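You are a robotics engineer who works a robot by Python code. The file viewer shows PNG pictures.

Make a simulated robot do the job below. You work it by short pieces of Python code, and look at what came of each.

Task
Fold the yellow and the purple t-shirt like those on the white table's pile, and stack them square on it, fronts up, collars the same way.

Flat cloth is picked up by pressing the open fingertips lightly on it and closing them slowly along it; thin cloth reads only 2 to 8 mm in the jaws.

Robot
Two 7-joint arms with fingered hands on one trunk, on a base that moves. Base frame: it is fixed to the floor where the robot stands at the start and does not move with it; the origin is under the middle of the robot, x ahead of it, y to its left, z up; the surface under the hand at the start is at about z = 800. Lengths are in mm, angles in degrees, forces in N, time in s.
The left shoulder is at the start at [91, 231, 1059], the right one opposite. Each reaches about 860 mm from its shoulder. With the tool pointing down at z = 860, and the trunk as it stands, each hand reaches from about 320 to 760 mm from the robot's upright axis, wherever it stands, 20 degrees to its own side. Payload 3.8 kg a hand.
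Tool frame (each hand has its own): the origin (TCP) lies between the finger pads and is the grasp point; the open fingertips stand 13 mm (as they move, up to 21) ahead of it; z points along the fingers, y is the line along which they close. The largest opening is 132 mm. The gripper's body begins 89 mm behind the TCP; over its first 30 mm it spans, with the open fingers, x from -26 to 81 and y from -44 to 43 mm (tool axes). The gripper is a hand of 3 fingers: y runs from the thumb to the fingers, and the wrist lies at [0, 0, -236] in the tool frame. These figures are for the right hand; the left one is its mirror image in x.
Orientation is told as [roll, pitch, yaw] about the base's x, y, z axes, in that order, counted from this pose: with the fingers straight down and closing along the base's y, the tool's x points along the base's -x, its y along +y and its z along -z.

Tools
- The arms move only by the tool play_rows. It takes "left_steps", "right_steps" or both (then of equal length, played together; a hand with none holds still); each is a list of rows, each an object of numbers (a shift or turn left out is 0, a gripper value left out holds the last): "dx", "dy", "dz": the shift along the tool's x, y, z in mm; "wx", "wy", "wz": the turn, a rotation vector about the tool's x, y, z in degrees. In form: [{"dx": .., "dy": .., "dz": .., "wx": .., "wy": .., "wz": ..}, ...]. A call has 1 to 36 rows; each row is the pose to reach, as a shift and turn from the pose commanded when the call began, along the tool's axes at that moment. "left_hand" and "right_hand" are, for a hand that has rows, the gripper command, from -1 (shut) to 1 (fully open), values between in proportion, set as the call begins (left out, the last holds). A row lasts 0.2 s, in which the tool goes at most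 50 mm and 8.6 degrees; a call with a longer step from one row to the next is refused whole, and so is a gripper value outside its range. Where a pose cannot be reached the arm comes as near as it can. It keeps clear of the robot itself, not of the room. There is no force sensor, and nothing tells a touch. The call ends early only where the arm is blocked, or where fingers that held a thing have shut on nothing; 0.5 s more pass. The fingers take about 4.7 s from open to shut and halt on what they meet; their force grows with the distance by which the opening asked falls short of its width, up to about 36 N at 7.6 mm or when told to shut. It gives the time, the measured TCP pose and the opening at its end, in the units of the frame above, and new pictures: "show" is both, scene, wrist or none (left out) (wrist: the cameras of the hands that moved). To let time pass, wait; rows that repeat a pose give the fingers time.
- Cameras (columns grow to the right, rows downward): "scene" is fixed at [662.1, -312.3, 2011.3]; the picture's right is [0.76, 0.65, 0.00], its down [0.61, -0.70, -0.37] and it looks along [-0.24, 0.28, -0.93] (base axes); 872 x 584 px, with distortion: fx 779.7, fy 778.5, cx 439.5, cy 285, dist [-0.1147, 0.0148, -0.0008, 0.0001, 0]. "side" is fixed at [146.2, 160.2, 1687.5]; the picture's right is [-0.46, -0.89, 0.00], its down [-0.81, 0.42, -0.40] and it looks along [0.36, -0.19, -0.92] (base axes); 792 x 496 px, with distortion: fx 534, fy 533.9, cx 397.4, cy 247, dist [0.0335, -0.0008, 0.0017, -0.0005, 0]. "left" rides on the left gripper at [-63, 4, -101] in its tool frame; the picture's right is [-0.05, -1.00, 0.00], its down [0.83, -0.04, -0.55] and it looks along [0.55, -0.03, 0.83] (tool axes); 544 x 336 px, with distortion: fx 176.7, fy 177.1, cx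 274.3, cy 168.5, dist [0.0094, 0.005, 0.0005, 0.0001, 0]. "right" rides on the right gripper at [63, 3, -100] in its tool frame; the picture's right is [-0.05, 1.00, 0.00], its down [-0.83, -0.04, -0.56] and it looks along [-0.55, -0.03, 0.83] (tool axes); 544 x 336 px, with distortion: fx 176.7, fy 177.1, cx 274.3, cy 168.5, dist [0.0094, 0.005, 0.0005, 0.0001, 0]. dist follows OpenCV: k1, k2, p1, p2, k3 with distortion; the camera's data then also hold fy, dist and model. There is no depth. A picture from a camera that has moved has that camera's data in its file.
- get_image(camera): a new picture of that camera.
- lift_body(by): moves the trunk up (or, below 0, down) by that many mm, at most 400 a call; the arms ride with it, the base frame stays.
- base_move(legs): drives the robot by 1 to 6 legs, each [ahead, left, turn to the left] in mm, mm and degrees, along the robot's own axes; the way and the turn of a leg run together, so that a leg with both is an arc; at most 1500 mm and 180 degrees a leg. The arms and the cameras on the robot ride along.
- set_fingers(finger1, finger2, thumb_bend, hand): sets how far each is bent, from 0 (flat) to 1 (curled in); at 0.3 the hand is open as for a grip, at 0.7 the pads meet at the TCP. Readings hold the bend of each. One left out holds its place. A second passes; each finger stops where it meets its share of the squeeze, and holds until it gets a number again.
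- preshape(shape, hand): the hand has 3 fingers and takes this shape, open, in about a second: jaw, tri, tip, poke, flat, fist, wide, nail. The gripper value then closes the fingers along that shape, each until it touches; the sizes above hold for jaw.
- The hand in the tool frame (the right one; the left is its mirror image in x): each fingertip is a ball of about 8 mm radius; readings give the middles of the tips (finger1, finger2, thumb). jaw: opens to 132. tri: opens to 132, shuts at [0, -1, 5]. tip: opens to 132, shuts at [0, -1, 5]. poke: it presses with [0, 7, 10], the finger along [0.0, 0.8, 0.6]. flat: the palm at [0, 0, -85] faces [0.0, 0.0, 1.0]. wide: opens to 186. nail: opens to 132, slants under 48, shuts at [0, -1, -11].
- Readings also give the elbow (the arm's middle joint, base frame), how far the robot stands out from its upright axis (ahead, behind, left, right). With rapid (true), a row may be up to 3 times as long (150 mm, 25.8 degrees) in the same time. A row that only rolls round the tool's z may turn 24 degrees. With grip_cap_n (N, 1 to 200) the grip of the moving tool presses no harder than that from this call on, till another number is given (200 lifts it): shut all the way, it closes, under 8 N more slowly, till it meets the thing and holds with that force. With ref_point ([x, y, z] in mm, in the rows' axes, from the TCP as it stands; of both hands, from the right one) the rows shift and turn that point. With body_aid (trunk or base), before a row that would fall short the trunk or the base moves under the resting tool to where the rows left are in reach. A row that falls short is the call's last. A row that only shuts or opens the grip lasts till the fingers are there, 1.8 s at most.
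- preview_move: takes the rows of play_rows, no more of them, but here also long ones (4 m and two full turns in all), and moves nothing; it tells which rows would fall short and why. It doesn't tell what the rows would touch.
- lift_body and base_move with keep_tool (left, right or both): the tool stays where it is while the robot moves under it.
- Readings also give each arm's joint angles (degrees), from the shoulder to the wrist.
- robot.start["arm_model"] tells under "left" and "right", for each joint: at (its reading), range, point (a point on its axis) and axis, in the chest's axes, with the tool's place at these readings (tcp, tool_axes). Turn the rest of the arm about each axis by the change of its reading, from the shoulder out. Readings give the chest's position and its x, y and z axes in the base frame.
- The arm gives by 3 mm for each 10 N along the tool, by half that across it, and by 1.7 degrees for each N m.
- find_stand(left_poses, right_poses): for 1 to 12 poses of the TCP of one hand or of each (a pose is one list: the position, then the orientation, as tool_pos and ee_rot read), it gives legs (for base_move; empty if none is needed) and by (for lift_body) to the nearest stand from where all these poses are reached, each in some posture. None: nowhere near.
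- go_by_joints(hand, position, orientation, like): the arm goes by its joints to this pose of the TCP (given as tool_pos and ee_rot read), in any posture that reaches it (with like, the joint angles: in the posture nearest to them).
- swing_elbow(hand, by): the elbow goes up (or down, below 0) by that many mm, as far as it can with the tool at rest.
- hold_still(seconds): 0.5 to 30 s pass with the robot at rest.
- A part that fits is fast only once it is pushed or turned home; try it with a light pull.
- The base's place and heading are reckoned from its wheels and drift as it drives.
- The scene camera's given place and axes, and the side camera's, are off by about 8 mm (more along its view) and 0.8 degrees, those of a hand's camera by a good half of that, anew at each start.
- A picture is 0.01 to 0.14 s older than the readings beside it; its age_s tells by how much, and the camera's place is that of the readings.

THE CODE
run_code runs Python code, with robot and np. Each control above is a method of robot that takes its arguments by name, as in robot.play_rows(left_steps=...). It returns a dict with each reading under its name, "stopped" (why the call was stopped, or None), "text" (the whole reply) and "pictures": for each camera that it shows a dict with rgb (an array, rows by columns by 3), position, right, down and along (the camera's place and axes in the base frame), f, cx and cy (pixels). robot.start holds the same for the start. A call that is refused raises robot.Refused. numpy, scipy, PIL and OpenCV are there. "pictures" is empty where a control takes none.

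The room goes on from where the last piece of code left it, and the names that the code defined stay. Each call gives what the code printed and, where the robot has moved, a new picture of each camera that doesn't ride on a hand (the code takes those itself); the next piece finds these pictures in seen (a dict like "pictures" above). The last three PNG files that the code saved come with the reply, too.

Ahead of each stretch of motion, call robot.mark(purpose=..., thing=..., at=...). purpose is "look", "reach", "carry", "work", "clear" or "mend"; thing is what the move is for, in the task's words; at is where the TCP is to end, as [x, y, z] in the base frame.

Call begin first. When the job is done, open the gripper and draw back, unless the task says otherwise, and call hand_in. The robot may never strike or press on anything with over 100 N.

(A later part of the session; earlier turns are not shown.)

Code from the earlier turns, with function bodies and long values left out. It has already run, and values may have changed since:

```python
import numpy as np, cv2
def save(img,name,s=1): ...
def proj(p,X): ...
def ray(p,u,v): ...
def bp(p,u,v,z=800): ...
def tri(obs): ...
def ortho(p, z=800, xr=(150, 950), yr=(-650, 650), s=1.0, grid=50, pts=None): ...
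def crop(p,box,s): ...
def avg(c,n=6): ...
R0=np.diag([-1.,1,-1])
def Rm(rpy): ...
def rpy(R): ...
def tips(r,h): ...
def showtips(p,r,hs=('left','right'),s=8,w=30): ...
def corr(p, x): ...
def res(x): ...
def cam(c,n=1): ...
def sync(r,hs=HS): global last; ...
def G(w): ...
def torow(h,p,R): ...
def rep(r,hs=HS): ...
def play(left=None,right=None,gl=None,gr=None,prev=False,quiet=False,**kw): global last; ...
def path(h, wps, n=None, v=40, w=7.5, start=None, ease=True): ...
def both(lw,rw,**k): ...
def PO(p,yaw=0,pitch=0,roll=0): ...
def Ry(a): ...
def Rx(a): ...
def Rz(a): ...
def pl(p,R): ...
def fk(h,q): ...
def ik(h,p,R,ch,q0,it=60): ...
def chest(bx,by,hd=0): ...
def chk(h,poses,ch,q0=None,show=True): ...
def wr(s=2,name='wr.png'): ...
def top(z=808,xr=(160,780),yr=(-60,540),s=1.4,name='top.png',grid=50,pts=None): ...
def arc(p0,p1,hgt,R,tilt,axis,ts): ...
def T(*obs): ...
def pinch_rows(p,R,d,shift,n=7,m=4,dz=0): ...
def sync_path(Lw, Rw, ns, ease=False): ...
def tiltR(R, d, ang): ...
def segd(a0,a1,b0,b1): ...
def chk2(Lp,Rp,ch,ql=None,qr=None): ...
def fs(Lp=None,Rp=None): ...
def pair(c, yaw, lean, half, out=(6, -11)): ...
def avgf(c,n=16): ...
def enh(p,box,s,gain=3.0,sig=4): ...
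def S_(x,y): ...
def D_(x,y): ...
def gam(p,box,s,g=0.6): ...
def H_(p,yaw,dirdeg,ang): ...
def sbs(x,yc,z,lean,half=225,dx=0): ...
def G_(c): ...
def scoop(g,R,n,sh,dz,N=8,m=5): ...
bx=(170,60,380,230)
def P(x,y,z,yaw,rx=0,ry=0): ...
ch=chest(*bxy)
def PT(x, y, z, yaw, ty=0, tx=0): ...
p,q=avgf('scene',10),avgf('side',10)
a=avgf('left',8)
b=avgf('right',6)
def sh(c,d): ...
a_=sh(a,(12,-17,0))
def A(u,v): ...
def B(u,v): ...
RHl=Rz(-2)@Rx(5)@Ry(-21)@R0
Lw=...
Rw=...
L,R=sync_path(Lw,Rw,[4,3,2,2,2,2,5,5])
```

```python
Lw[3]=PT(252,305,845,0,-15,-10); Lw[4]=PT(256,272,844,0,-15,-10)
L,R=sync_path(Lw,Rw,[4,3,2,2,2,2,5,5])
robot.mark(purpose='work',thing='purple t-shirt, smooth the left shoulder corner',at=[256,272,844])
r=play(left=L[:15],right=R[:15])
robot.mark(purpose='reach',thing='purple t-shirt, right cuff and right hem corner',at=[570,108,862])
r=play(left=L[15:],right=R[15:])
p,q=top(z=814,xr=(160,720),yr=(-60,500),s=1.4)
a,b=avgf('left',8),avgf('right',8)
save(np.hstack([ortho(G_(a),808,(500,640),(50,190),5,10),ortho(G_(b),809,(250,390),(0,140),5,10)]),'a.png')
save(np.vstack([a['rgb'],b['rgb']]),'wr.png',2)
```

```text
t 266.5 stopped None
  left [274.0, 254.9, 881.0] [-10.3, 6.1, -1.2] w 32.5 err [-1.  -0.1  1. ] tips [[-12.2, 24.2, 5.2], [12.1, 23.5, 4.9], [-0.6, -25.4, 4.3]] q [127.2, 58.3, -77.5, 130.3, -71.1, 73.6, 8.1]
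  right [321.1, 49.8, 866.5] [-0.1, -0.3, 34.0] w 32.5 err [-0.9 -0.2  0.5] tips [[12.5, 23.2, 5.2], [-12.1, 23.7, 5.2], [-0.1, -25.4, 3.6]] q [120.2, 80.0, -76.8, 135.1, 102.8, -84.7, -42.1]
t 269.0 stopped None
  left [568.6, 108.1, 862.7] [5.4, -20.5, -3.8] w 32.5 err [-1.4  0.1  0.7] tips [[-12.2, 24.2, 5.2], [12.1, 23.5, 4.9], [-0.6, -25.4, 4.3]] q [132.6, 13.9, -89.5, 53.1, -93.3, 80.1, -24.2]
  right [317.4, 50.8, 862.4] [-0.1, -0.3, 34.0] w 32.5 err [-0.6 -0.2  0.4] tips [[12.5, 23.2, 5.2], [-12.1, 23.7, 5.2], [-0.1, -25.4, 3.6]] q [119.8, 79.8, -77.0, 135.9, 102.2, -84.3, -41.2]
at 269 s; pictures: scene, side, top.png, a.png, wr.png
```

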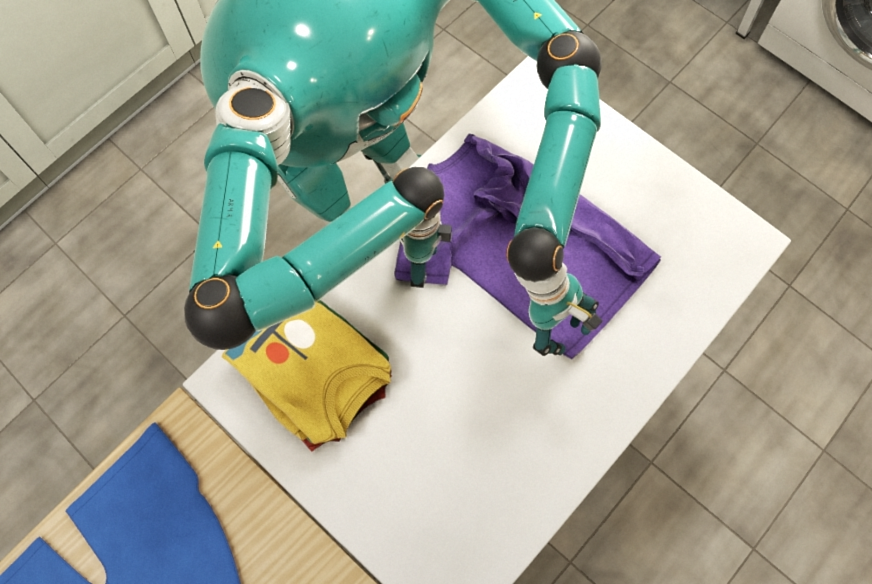

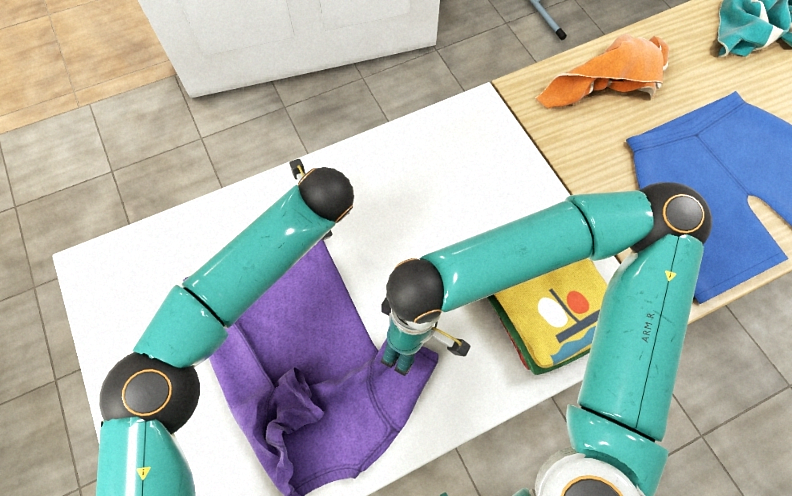

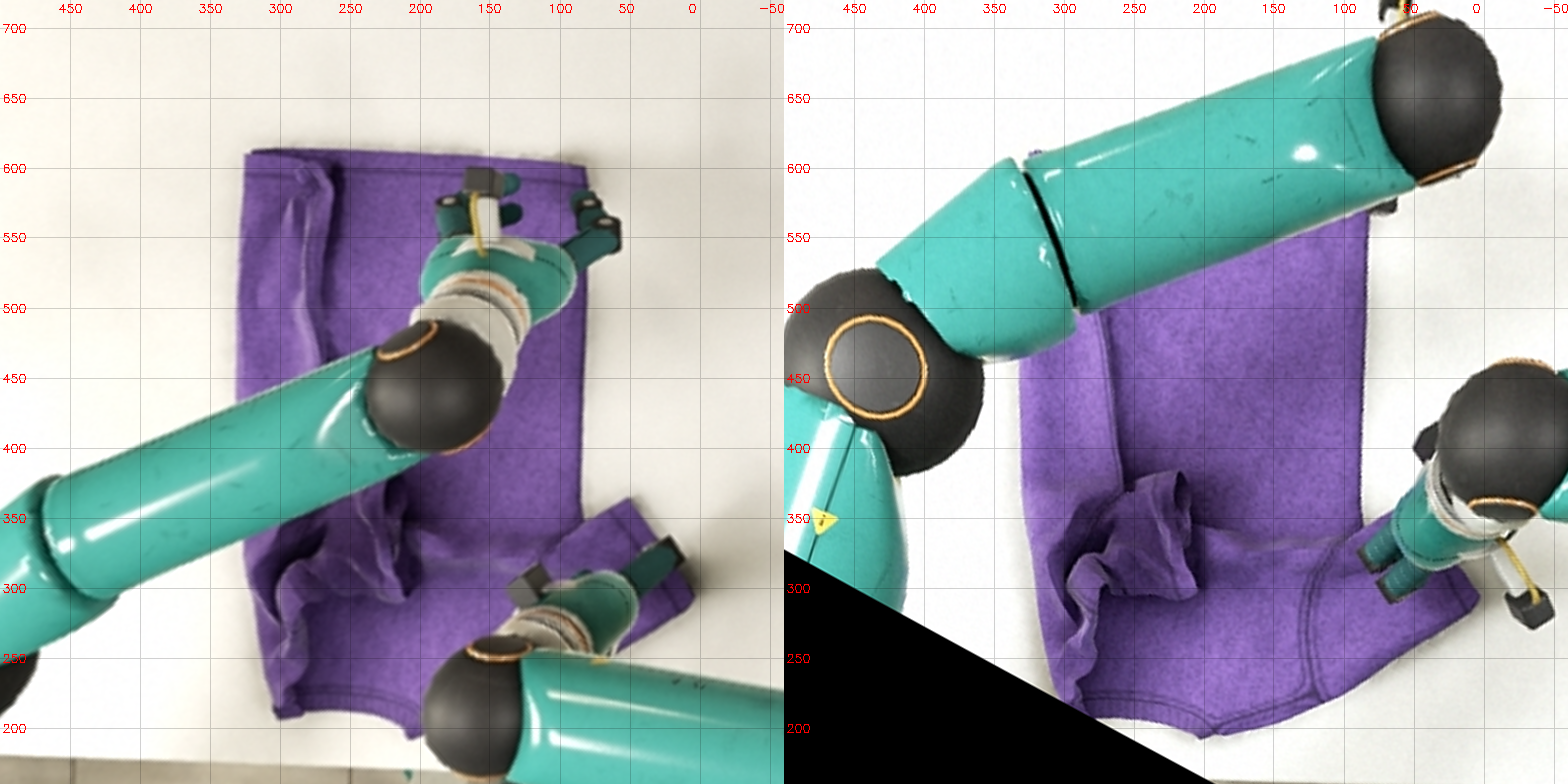

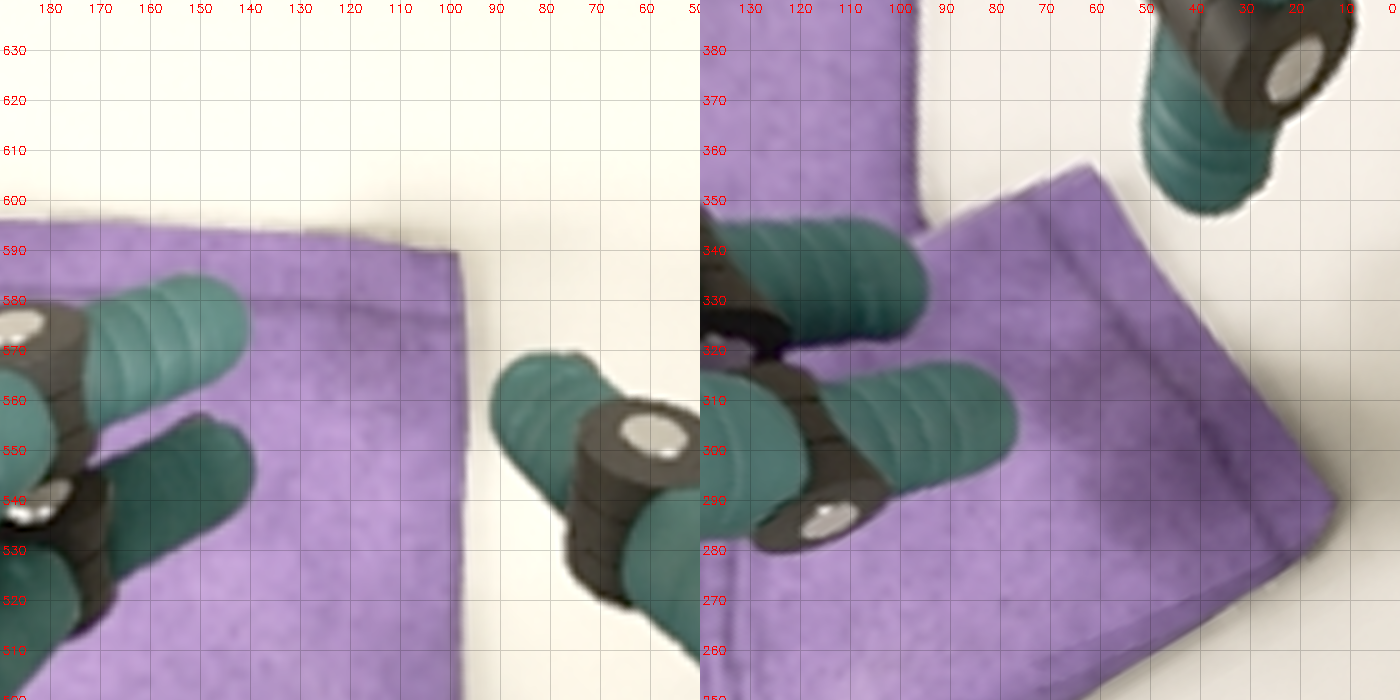

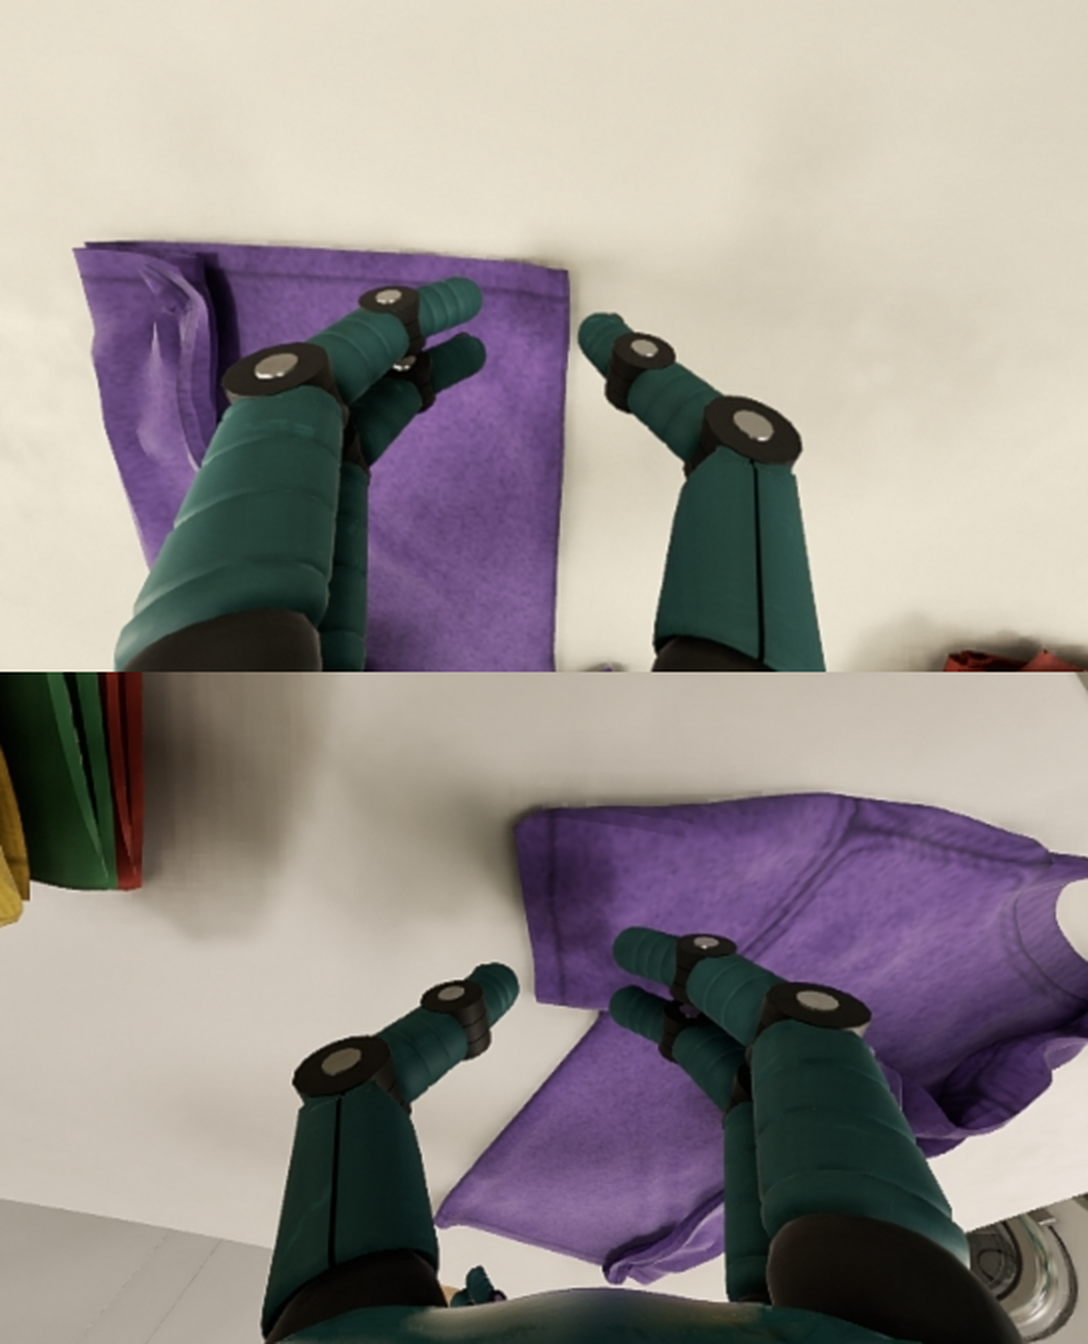

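```python
p,q=avgf('scene',10),avgf('side',10)
save(np.hstack([gam(q,(220,350,350,496),6),gam(p,(440,115,560,261),6)]),'a.png')
save(gam(b,(380,60,544,260),5),'b.png')
```

```text
at 269 s; pictures: a.png, b.png
```

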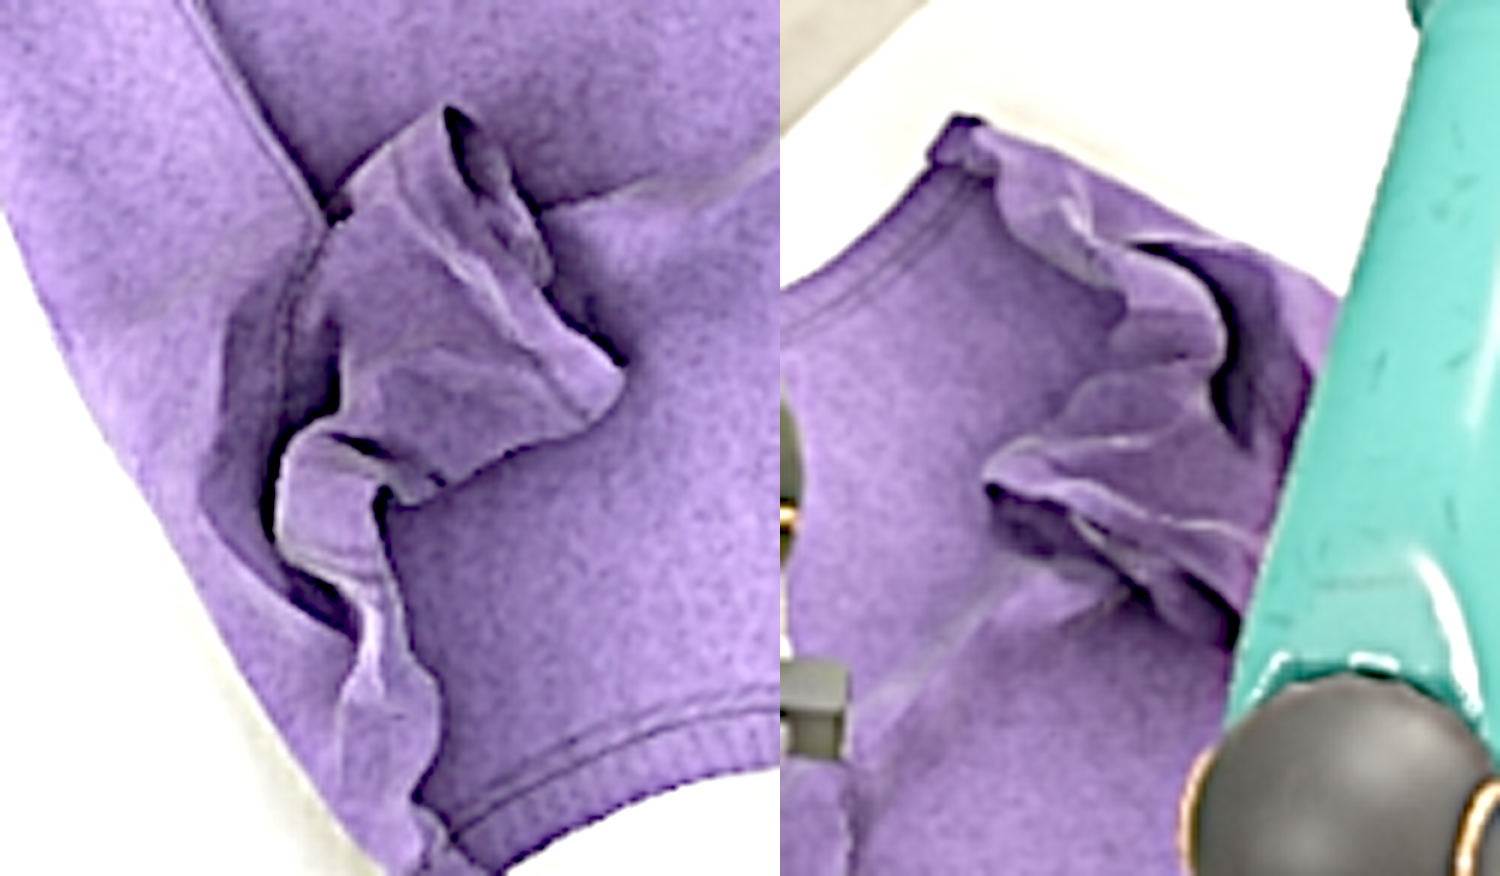

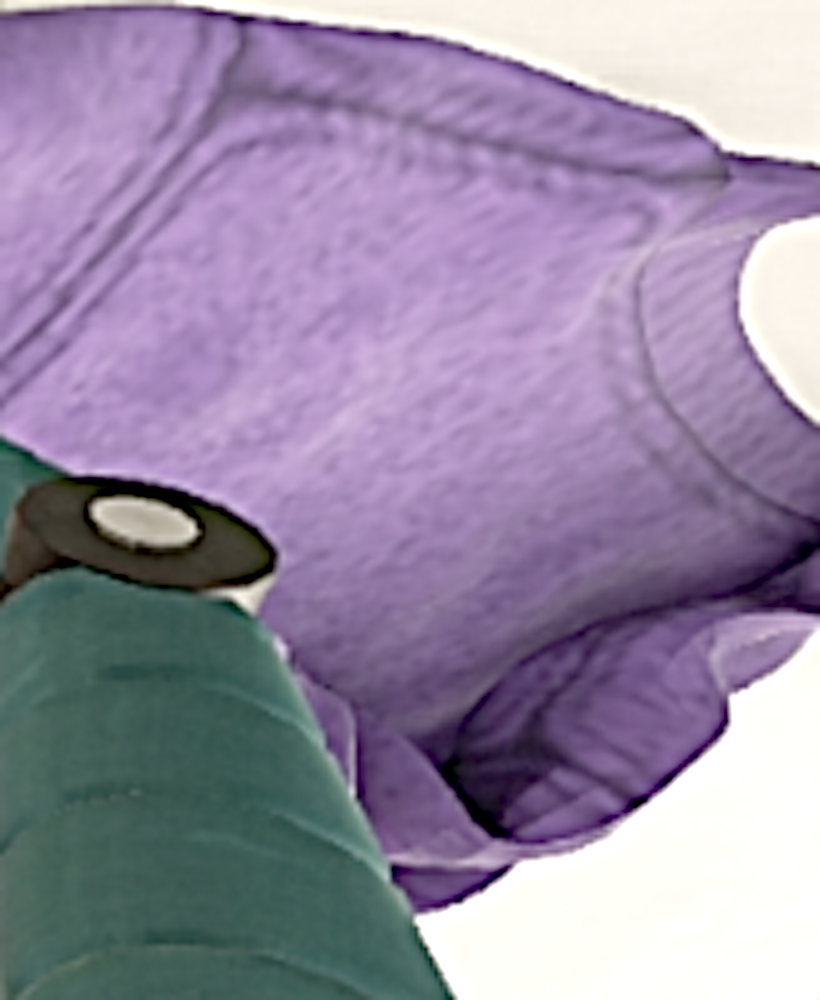

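```python
def A(u,v): return (p,440+(u-780)/6,115+v/6)
def B(u,v): return (q,220+u/6,350+v/6)
for nm,x,y in (('collar',(975,122),(395,872)),('e1',(1010,215),(440,770)),('e2',(1120,290),(415,650)),('e3',(1125,345),(390,560)),('loop',(1222,345),(300,445)),('loop2',(1190,275),(285,550)),('tip',(985,470),(625,378)),('kink',(1085,380),(440,490)),('ridge',(1075,195),(345,705))):
    print(nm,T(A(*x),B(*y)))
save(np.hstack([ortho(G_(p),826,(180,400),(180,360),4,10),ortho(G_(q),826,(180,400),(180,360),4,10)]),'a.png')
```

```text
collar (array([217.9, 298. , 825.6]), array([1.5, 1.5]))
e1 (array([237.5, 285.8, 806.7]), array([2.5, 2.5]))
e2 (array([271.4, 287.3, 794.7]), array([8.9, 8.9]))
e3 (array([289.2, 278.5, 797.1]), array([1.7, 1.7]))
loop (array([320.1, 283.3, 826.2]), array([1., 1.]))
loop2 (array([298.6, 295.7, 826.6]), array([0.8, 0.8]))
tip (array([295.1, 204.2, 831.9]), array([1., 1.]))
kink (array([294.2, 256.2, 813.7]), array([1.2, 1.2]))
ridge (array([257.6, 294.5, 830. ]), array([0.5, 0.5]))
at 269 s; pictures: a.png
```

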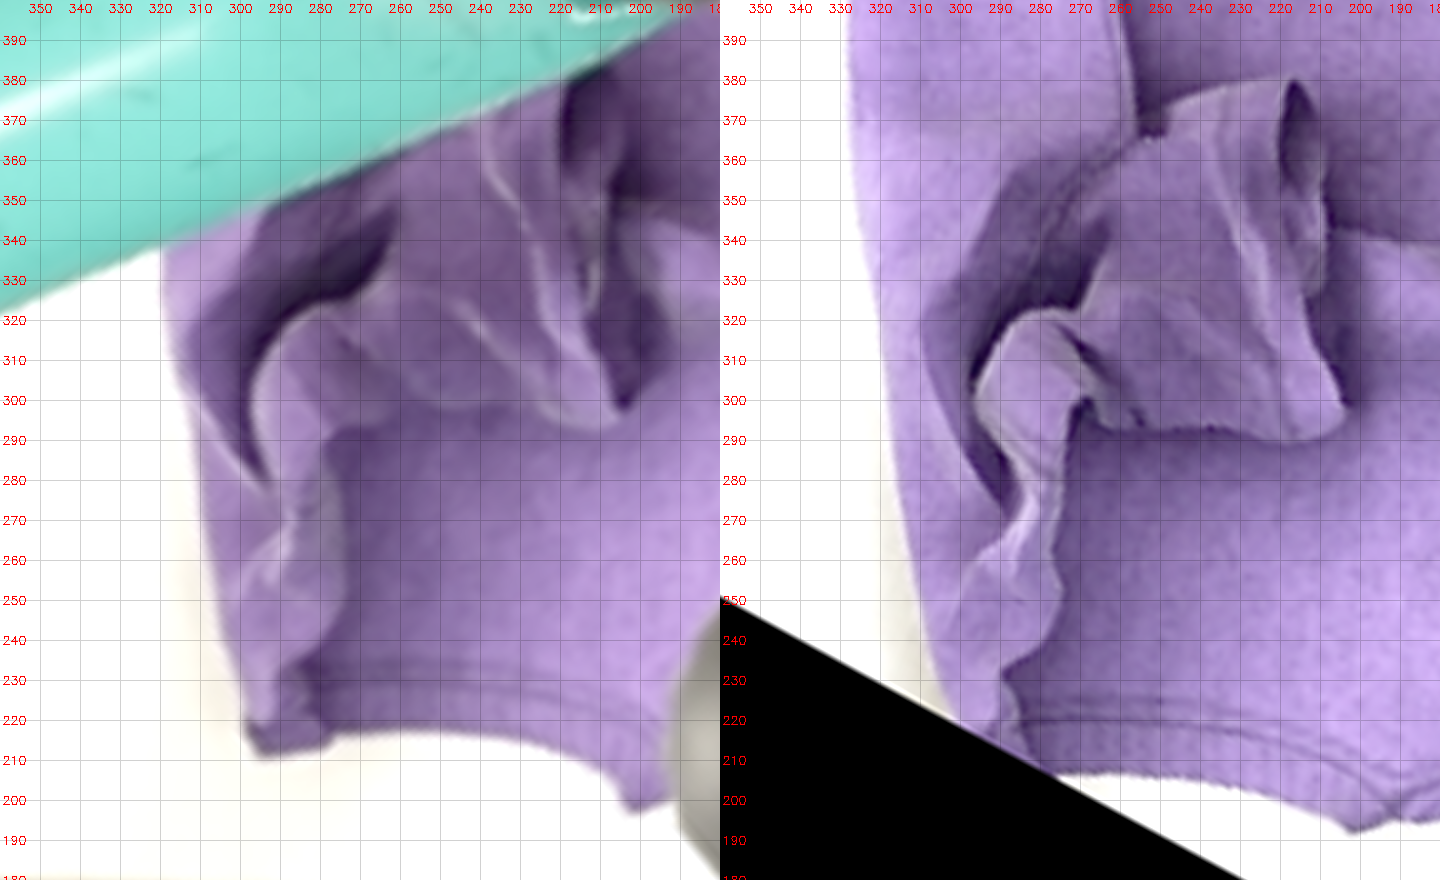

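```python
nR=np.array([0.6,-0.8,0]); RRc=Rz(37)@R0
gR=np.array([324,37,816.5])-15*nR
Lw=[PT(450,190,905,0,8,10),PT(300,285,893,0,19,0),PT(249,294,862,0,22,-2)]
L,_=sync_path(Lw,None,[5,5,3])
Rd=path('right',[(gR,RRc)],n=5)
robot.mark(purpose='reach',thing='purple t-shirt, right cuff',at=list(gR.round()))
r=play(left=L[:5],right=Rd,gr=29)
b1=cam('right')
ez=r['right_tool_pos'][2]-gR[2]
if ez<0.6: gR[2]-=1.5
r=play(left=L[5:],right=pinch_rows(gR,RRc,-nR,11,n=8,m=4),gr=0)
b2=cam('right'); a=avgf('left',8)
save(np.hstack([gam(b1,bx,3.5),gam(b2,bx,3.5)]),'a.png')
save(np.hstack([ortho(G_(a),820,(180,360),(200,380),4,10),gam(a,(130,40,400,280),3)]),'b.png')
```

```text
t 270.6 stopped None
  left [449.8, 190.5, 905.5] [8.0, -10.3, -1.4] w 32.5 err [-0.2  0.5  0.5] tips [[-12.2, 24.2, 5.2], [12.1, 23.5, 4.9], [-0.6, -25.4, 4.3]] q [137.3, 33.5, -86.5, 88.8, -81.5, 90.5, -7.2]
  right [314.2, 48.7, 816.9] [-0.1, -0.2, 36.8] w 28.7 err [-0.8 -0.3  0.4] tips [[12.2, 22.4, 5.2], [-12.7, 21.9, 4.2], [-0.3, -24.2, 4.3]] q [115.5, 78.7, -81.6, 137.5, 94.4, -79.9, -42.4]
t 272.7 stopped None
  left [248.7, 294.5, 862.3] [22.1, 1.9, 0.9] w 32.5 err [-0.3  0.5  0.3] tips [[-12.2, 24.2, 5.2], [12.1, 23.5, 4.9], [-0.6, -25.4, 4.3]] q [136.0, 39.0, -87.7, 125.5, -67.1, 93.5, 22.3]
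  right [307.5, 58.3, 816.4] [-0.1, -0.3, 36.8] w 0.0 err [-0.9  0.5  1.4] tips [[11.8, 5.3, 4.8], [-12.4, 6.7, 6.7], [-0.4, -5.4, 5.5]] q [115.5, 76.9, -81.6, 138.4, 93.8, -79.8, -39.6]
at 273 s; pictures: scene, side, a.png, b.png
```

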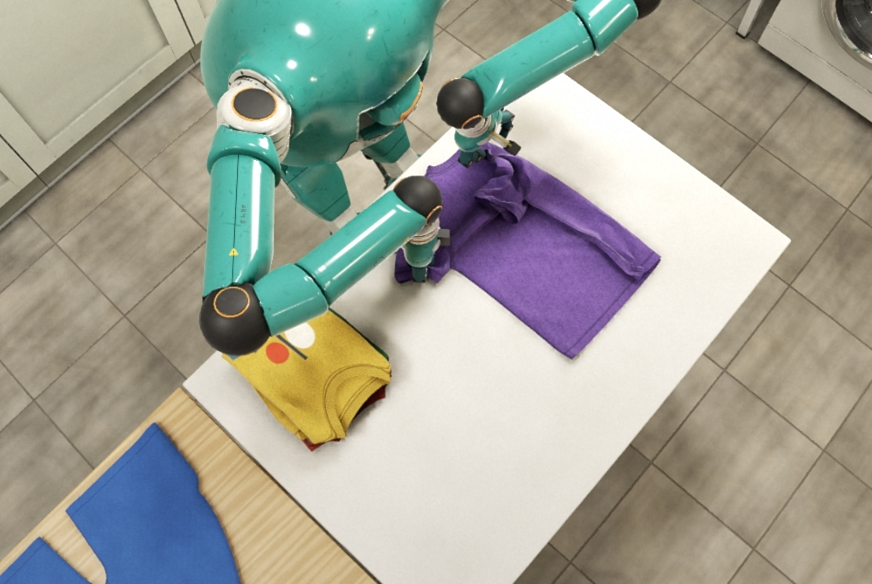

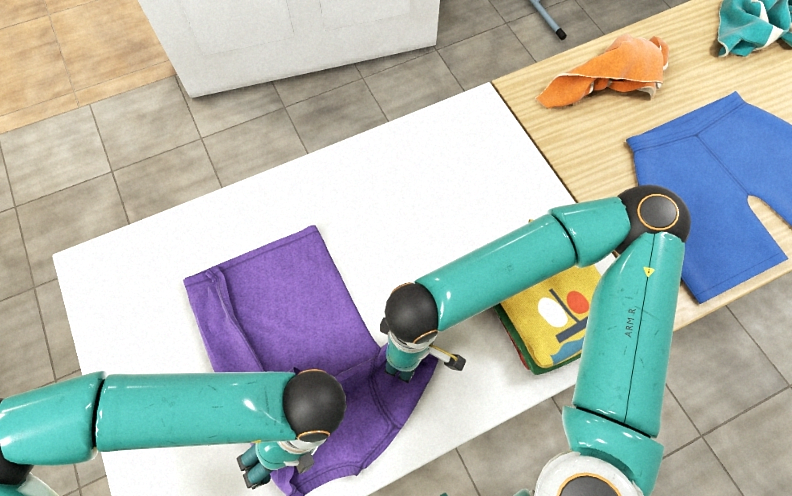

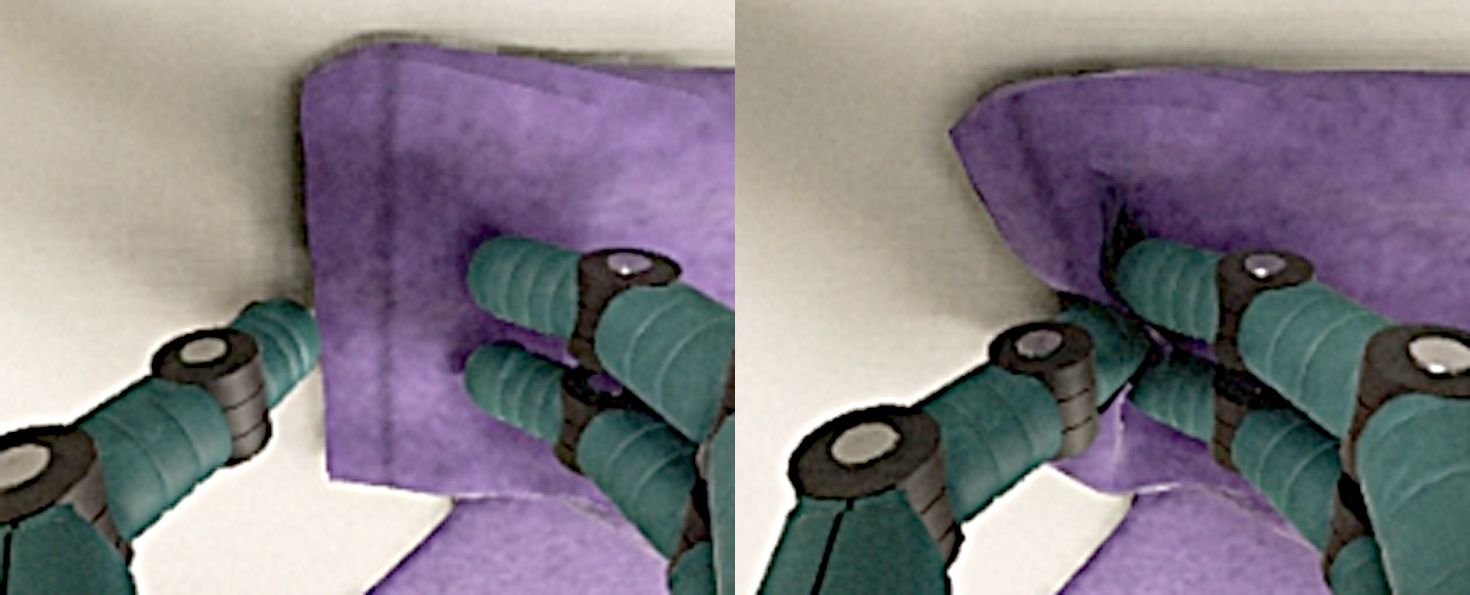

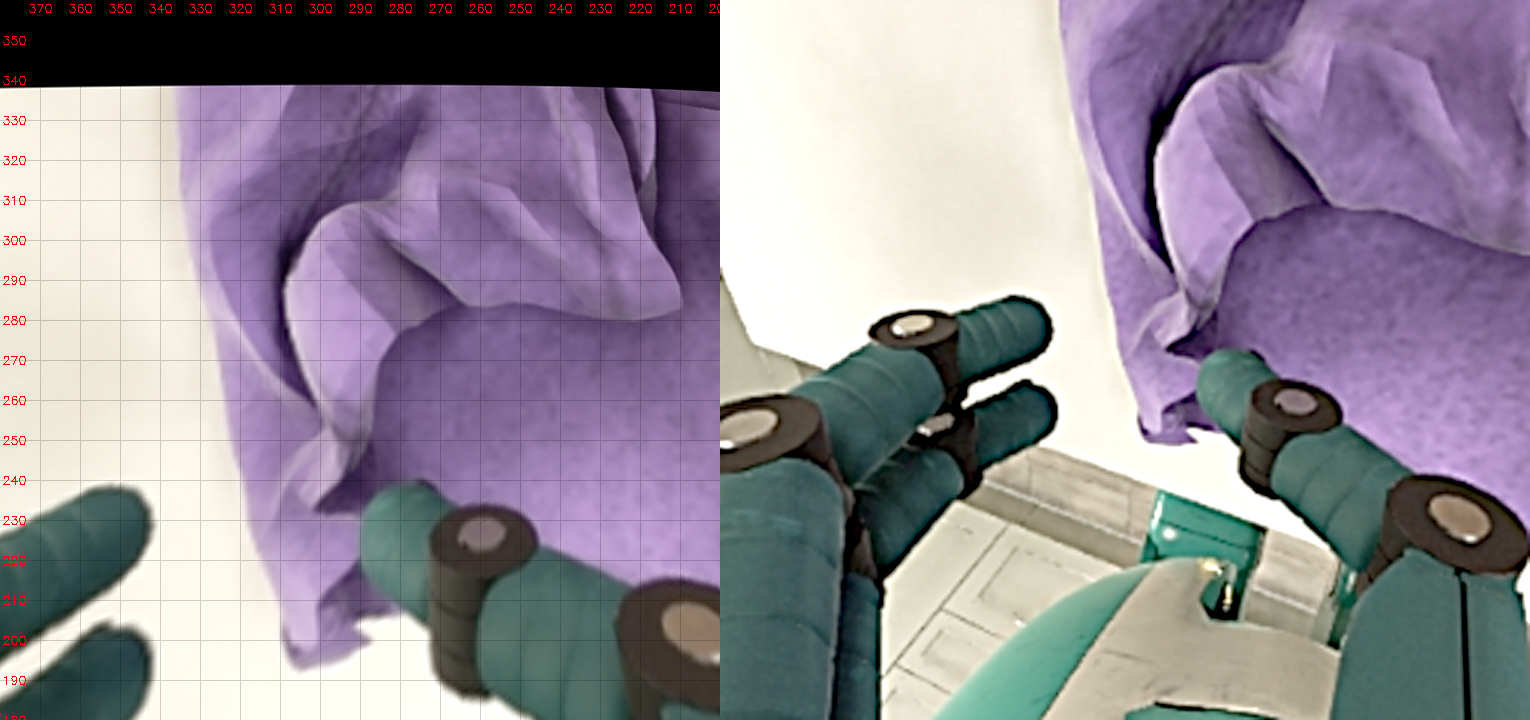

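```python
robot.mark(purpose='mend',thing='purple t-shirt, square the left shoulder corner',at=[238,358,831])
Lw=[PT(247,292,833,0,22,-2),PT(245,310,831,0,22,-2),PT(241,340,831,0,22,-2),PT(238,358,831,0,22,-2)]
L,_=sync_path(Lw,None,[3,2,3,3])
r=play(left=L)
p,q=top(z=814,xr=(160,720),yr=(-60,500),s=1.4)
a=avgf('left',8)
save(np.hstack([ortho(G_(a),820,(180,360),(220,400),4,10),gam(a,(130,40,400,280),3)]),'b.png')
```

```text
t 275.7 stopped None
  left [237.3, 358.1, 831.2] [22.1, 1.7, 1.0] w 32.5 err [-0.7  0.1  0.2] tips [[-12.2, 24.2, 5.2], [12.1, 23.5, 4.9], [-0.6, -25.4, 4.3]] q [132.2, 48.4, -92.0, 137.2, -73.8, 90.6, 23.8]
at 276 s; pictures: scene, side, top.png, b.png
```

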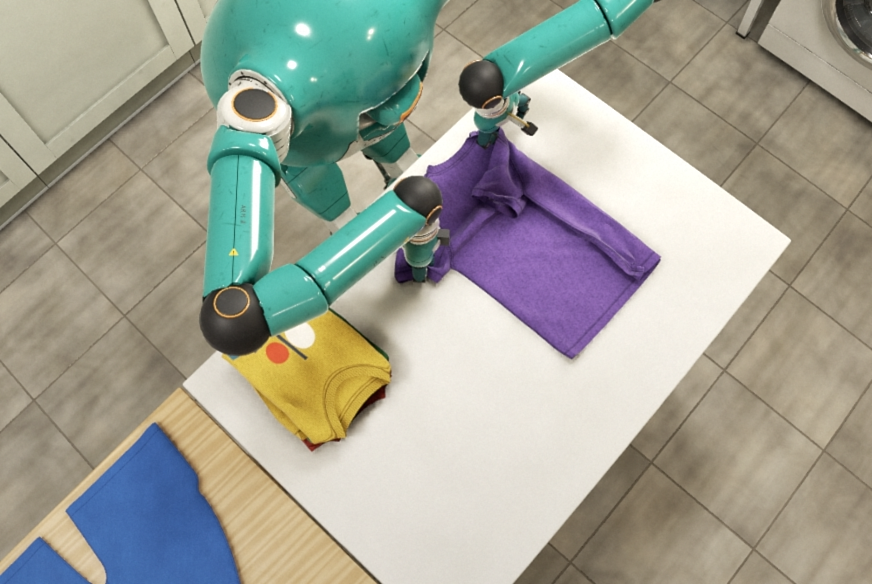

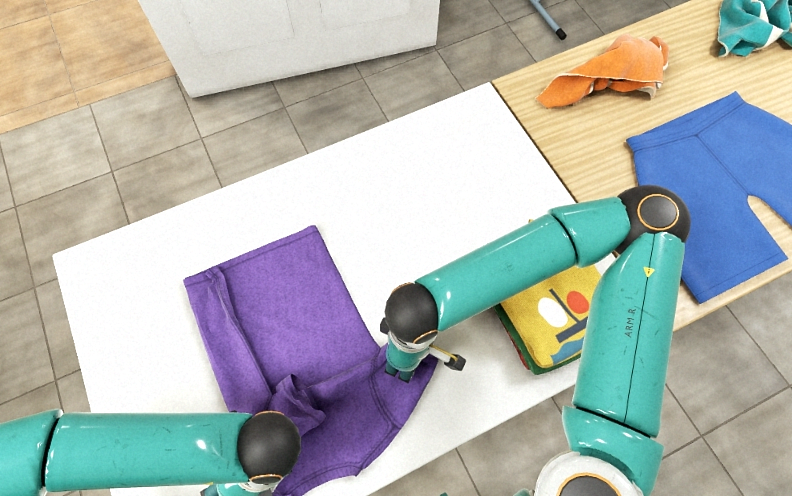

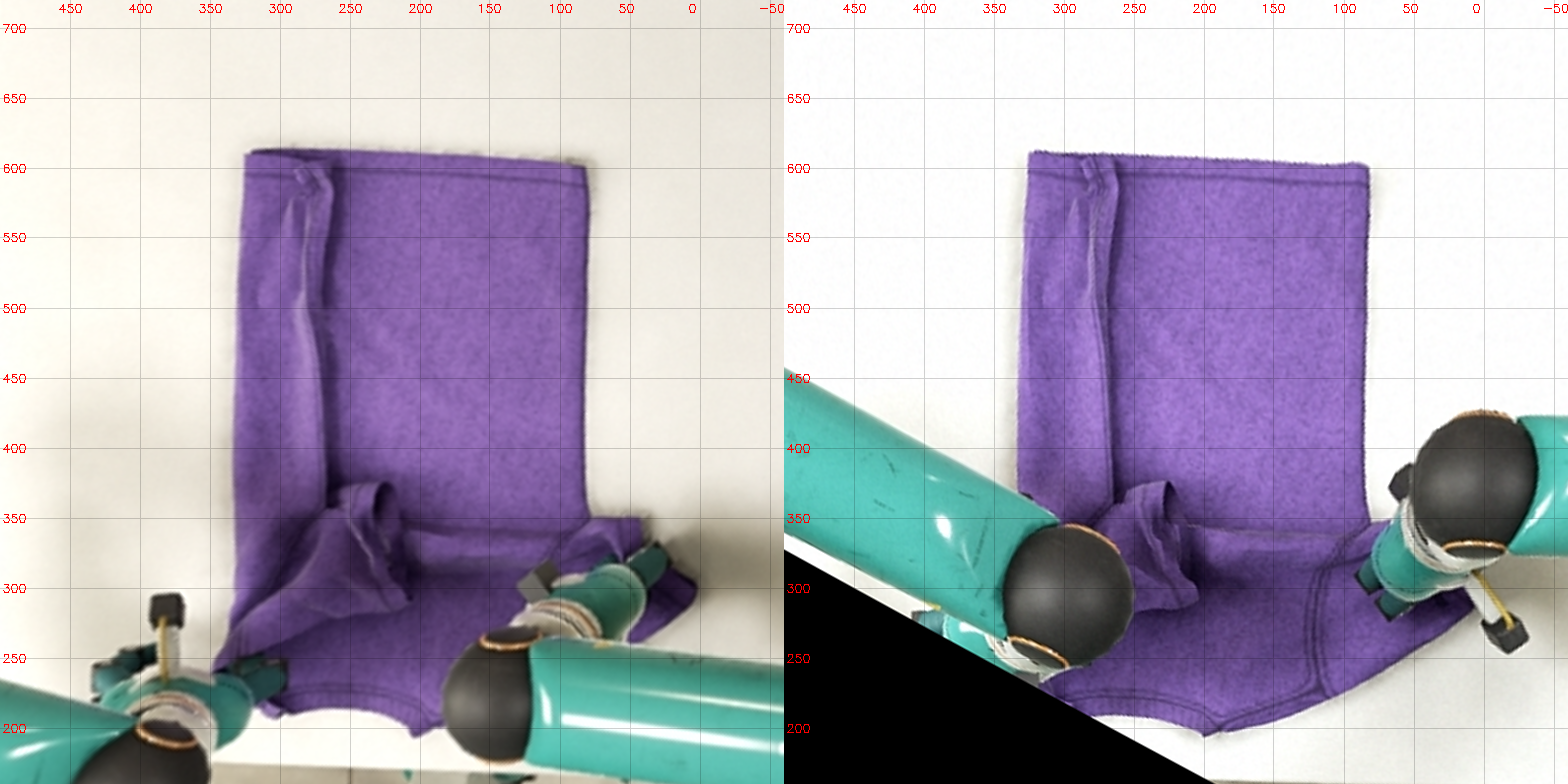

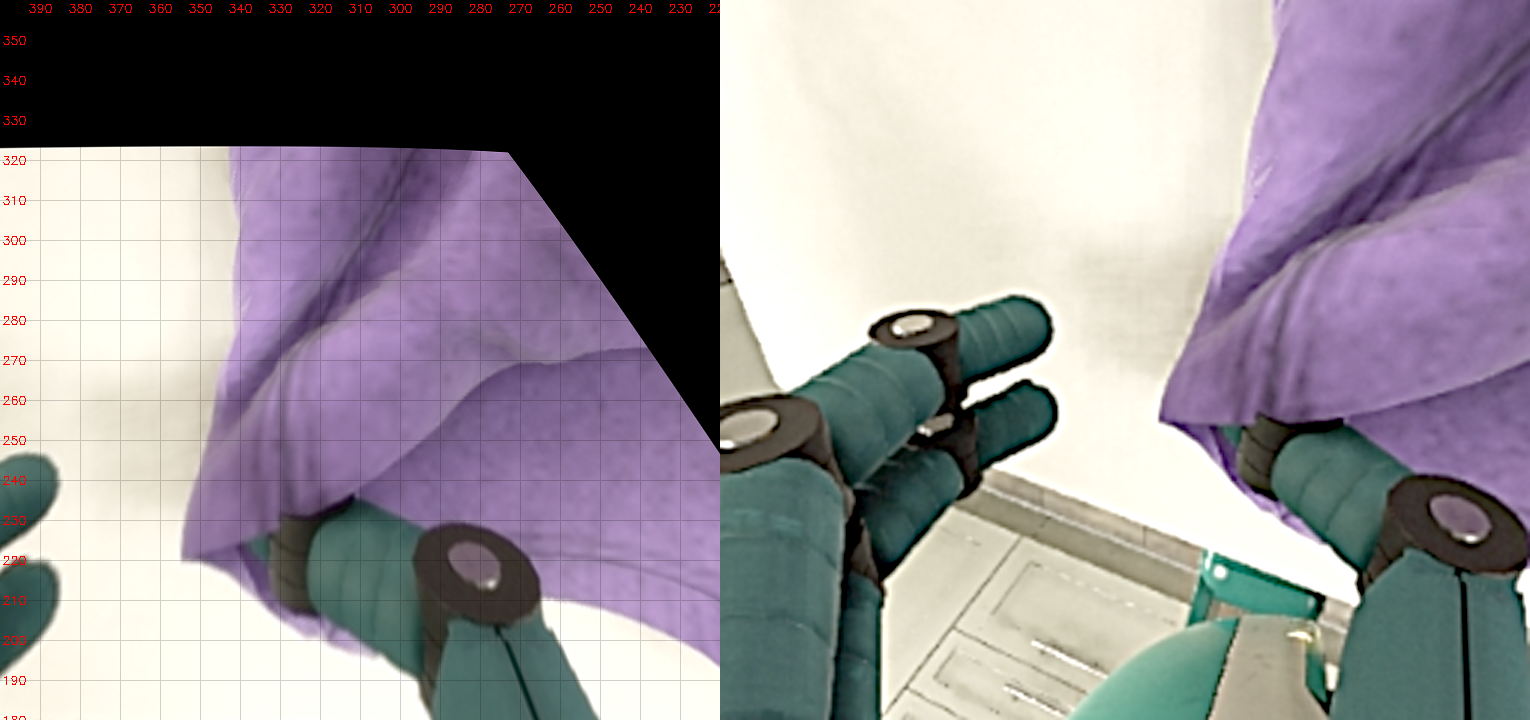

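```python
gH=np.array([568,112,819.])
Lw=[PT(234,338,843,0,22,-2),PT(236,325,880,0,20,-2),PT(300,290,905,0,15,3),PT(450,190,905,0,8,12),(gH+[-2,0,40],RHl)]
L,_=sync_path(Lw,None,[3,2,2,5,5])
robot.mark(purpose='reach',thing='purple t-shirt, right hem corner',at=list(gH))
r=play(left=L)
p,q=top(z=814,xr=(160,720),yr=(-60,500),s=1.4)
a=avgf('left',8)
save(ortho(G_(a),808,(500,640),(50,190),5,10),'a.png')
```

```text
t 279.6 stopped None
  left [564.9, 112.3, 859.1] [5.6, -20.7, -4.0] w 32.5 err [-1.1  0.3  0.1] tips [[-12.2, 24.2, 5.2], [12.1, 23.5, 4.9], [-0.6, -25.4, 4.3]] q [132.3, 15.3, -90.0, 56.2, -93.8, 79.7, -22.6]
at 280 s; pictures: scene, side, top.png, a.png
```

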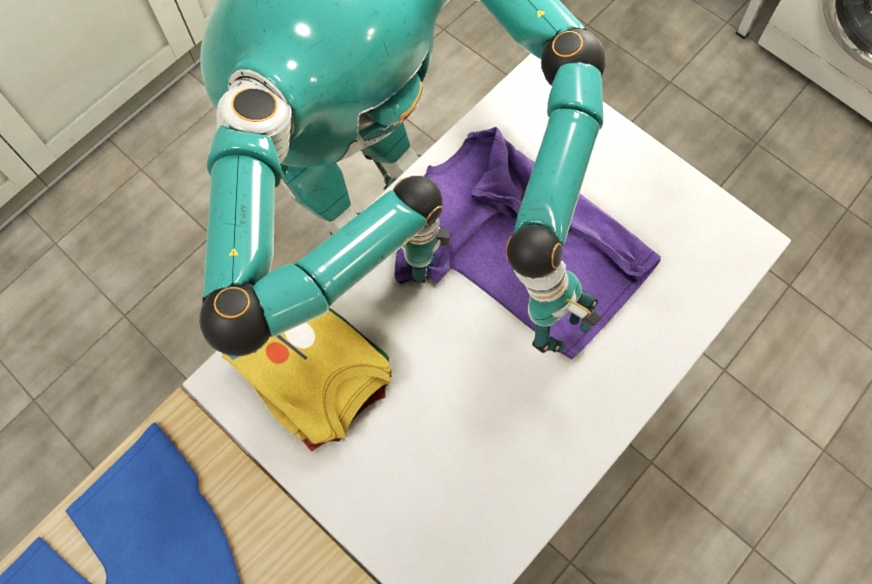

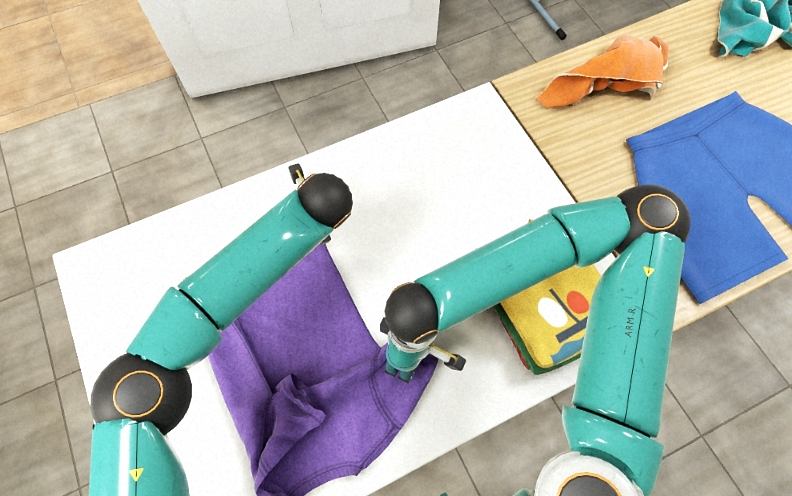

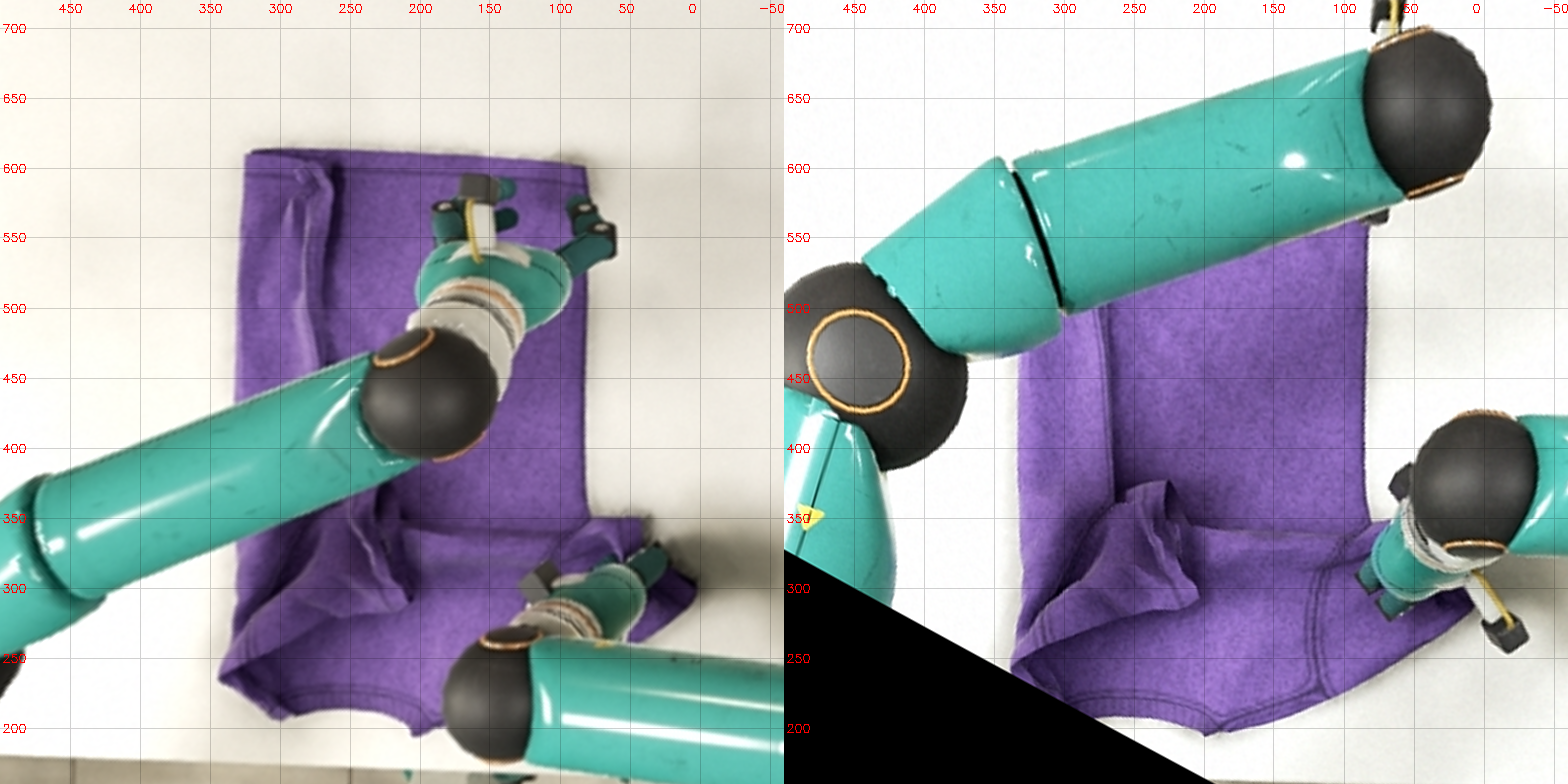

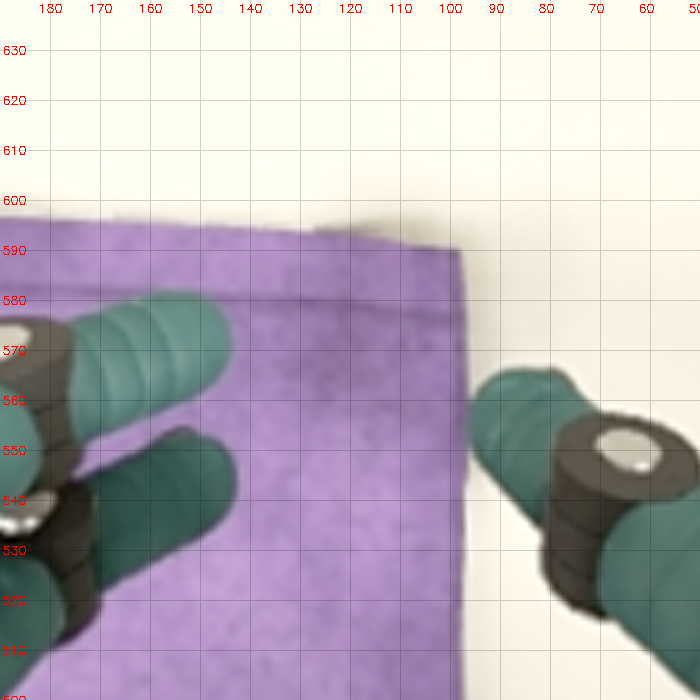

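```python
gH=np.array([569,110.5,818.5])
r=play(left=path('left',[(gH,RHl)],v=15),gl=29)
a1=cam('left')
ez=r['left_tool_pos'][2]-gH[2]
if ez<0.6: gH[2]-=1.5
r=play(left=pinch_rows(gH,RHl,(0,1,0),11,n=7,m=4),gl=0)
a2=cam('left')
save(np.hstack([gam(a1,bx,3.5),gam(a2,bx,3.5)]),'a.png')
```

```text
t 280.7 stopped None
  left [568.0, 110.2, 818.6] [5.6, -20.9, -3.9] w 28.7 err [-1.  -0.3  0.1] tips [[-11.6, 22.5, 5.4], [12.1, 21.9, 5.1], [0.5, -23.8, 4.6]] q [128.9, 13.4, -91.7, 54.7, -96.0, 76.5, -21.6]
t 282.6 stopped None
  left [568.3, 121.8, 818.8] [5.6, -20.9, -4.0] w 0.0 err [-0.7  0.3  1.8] tips [[-11.4, -5.0, 2.0], [12.8, 6.9, 4.6], [0.1, -2.0, 3.4]] q [128.8, 15.8, -92.0, 58.2, -96.4, 76.3, -20.6]
at 283 s; pictures: scene, side, a.png
```

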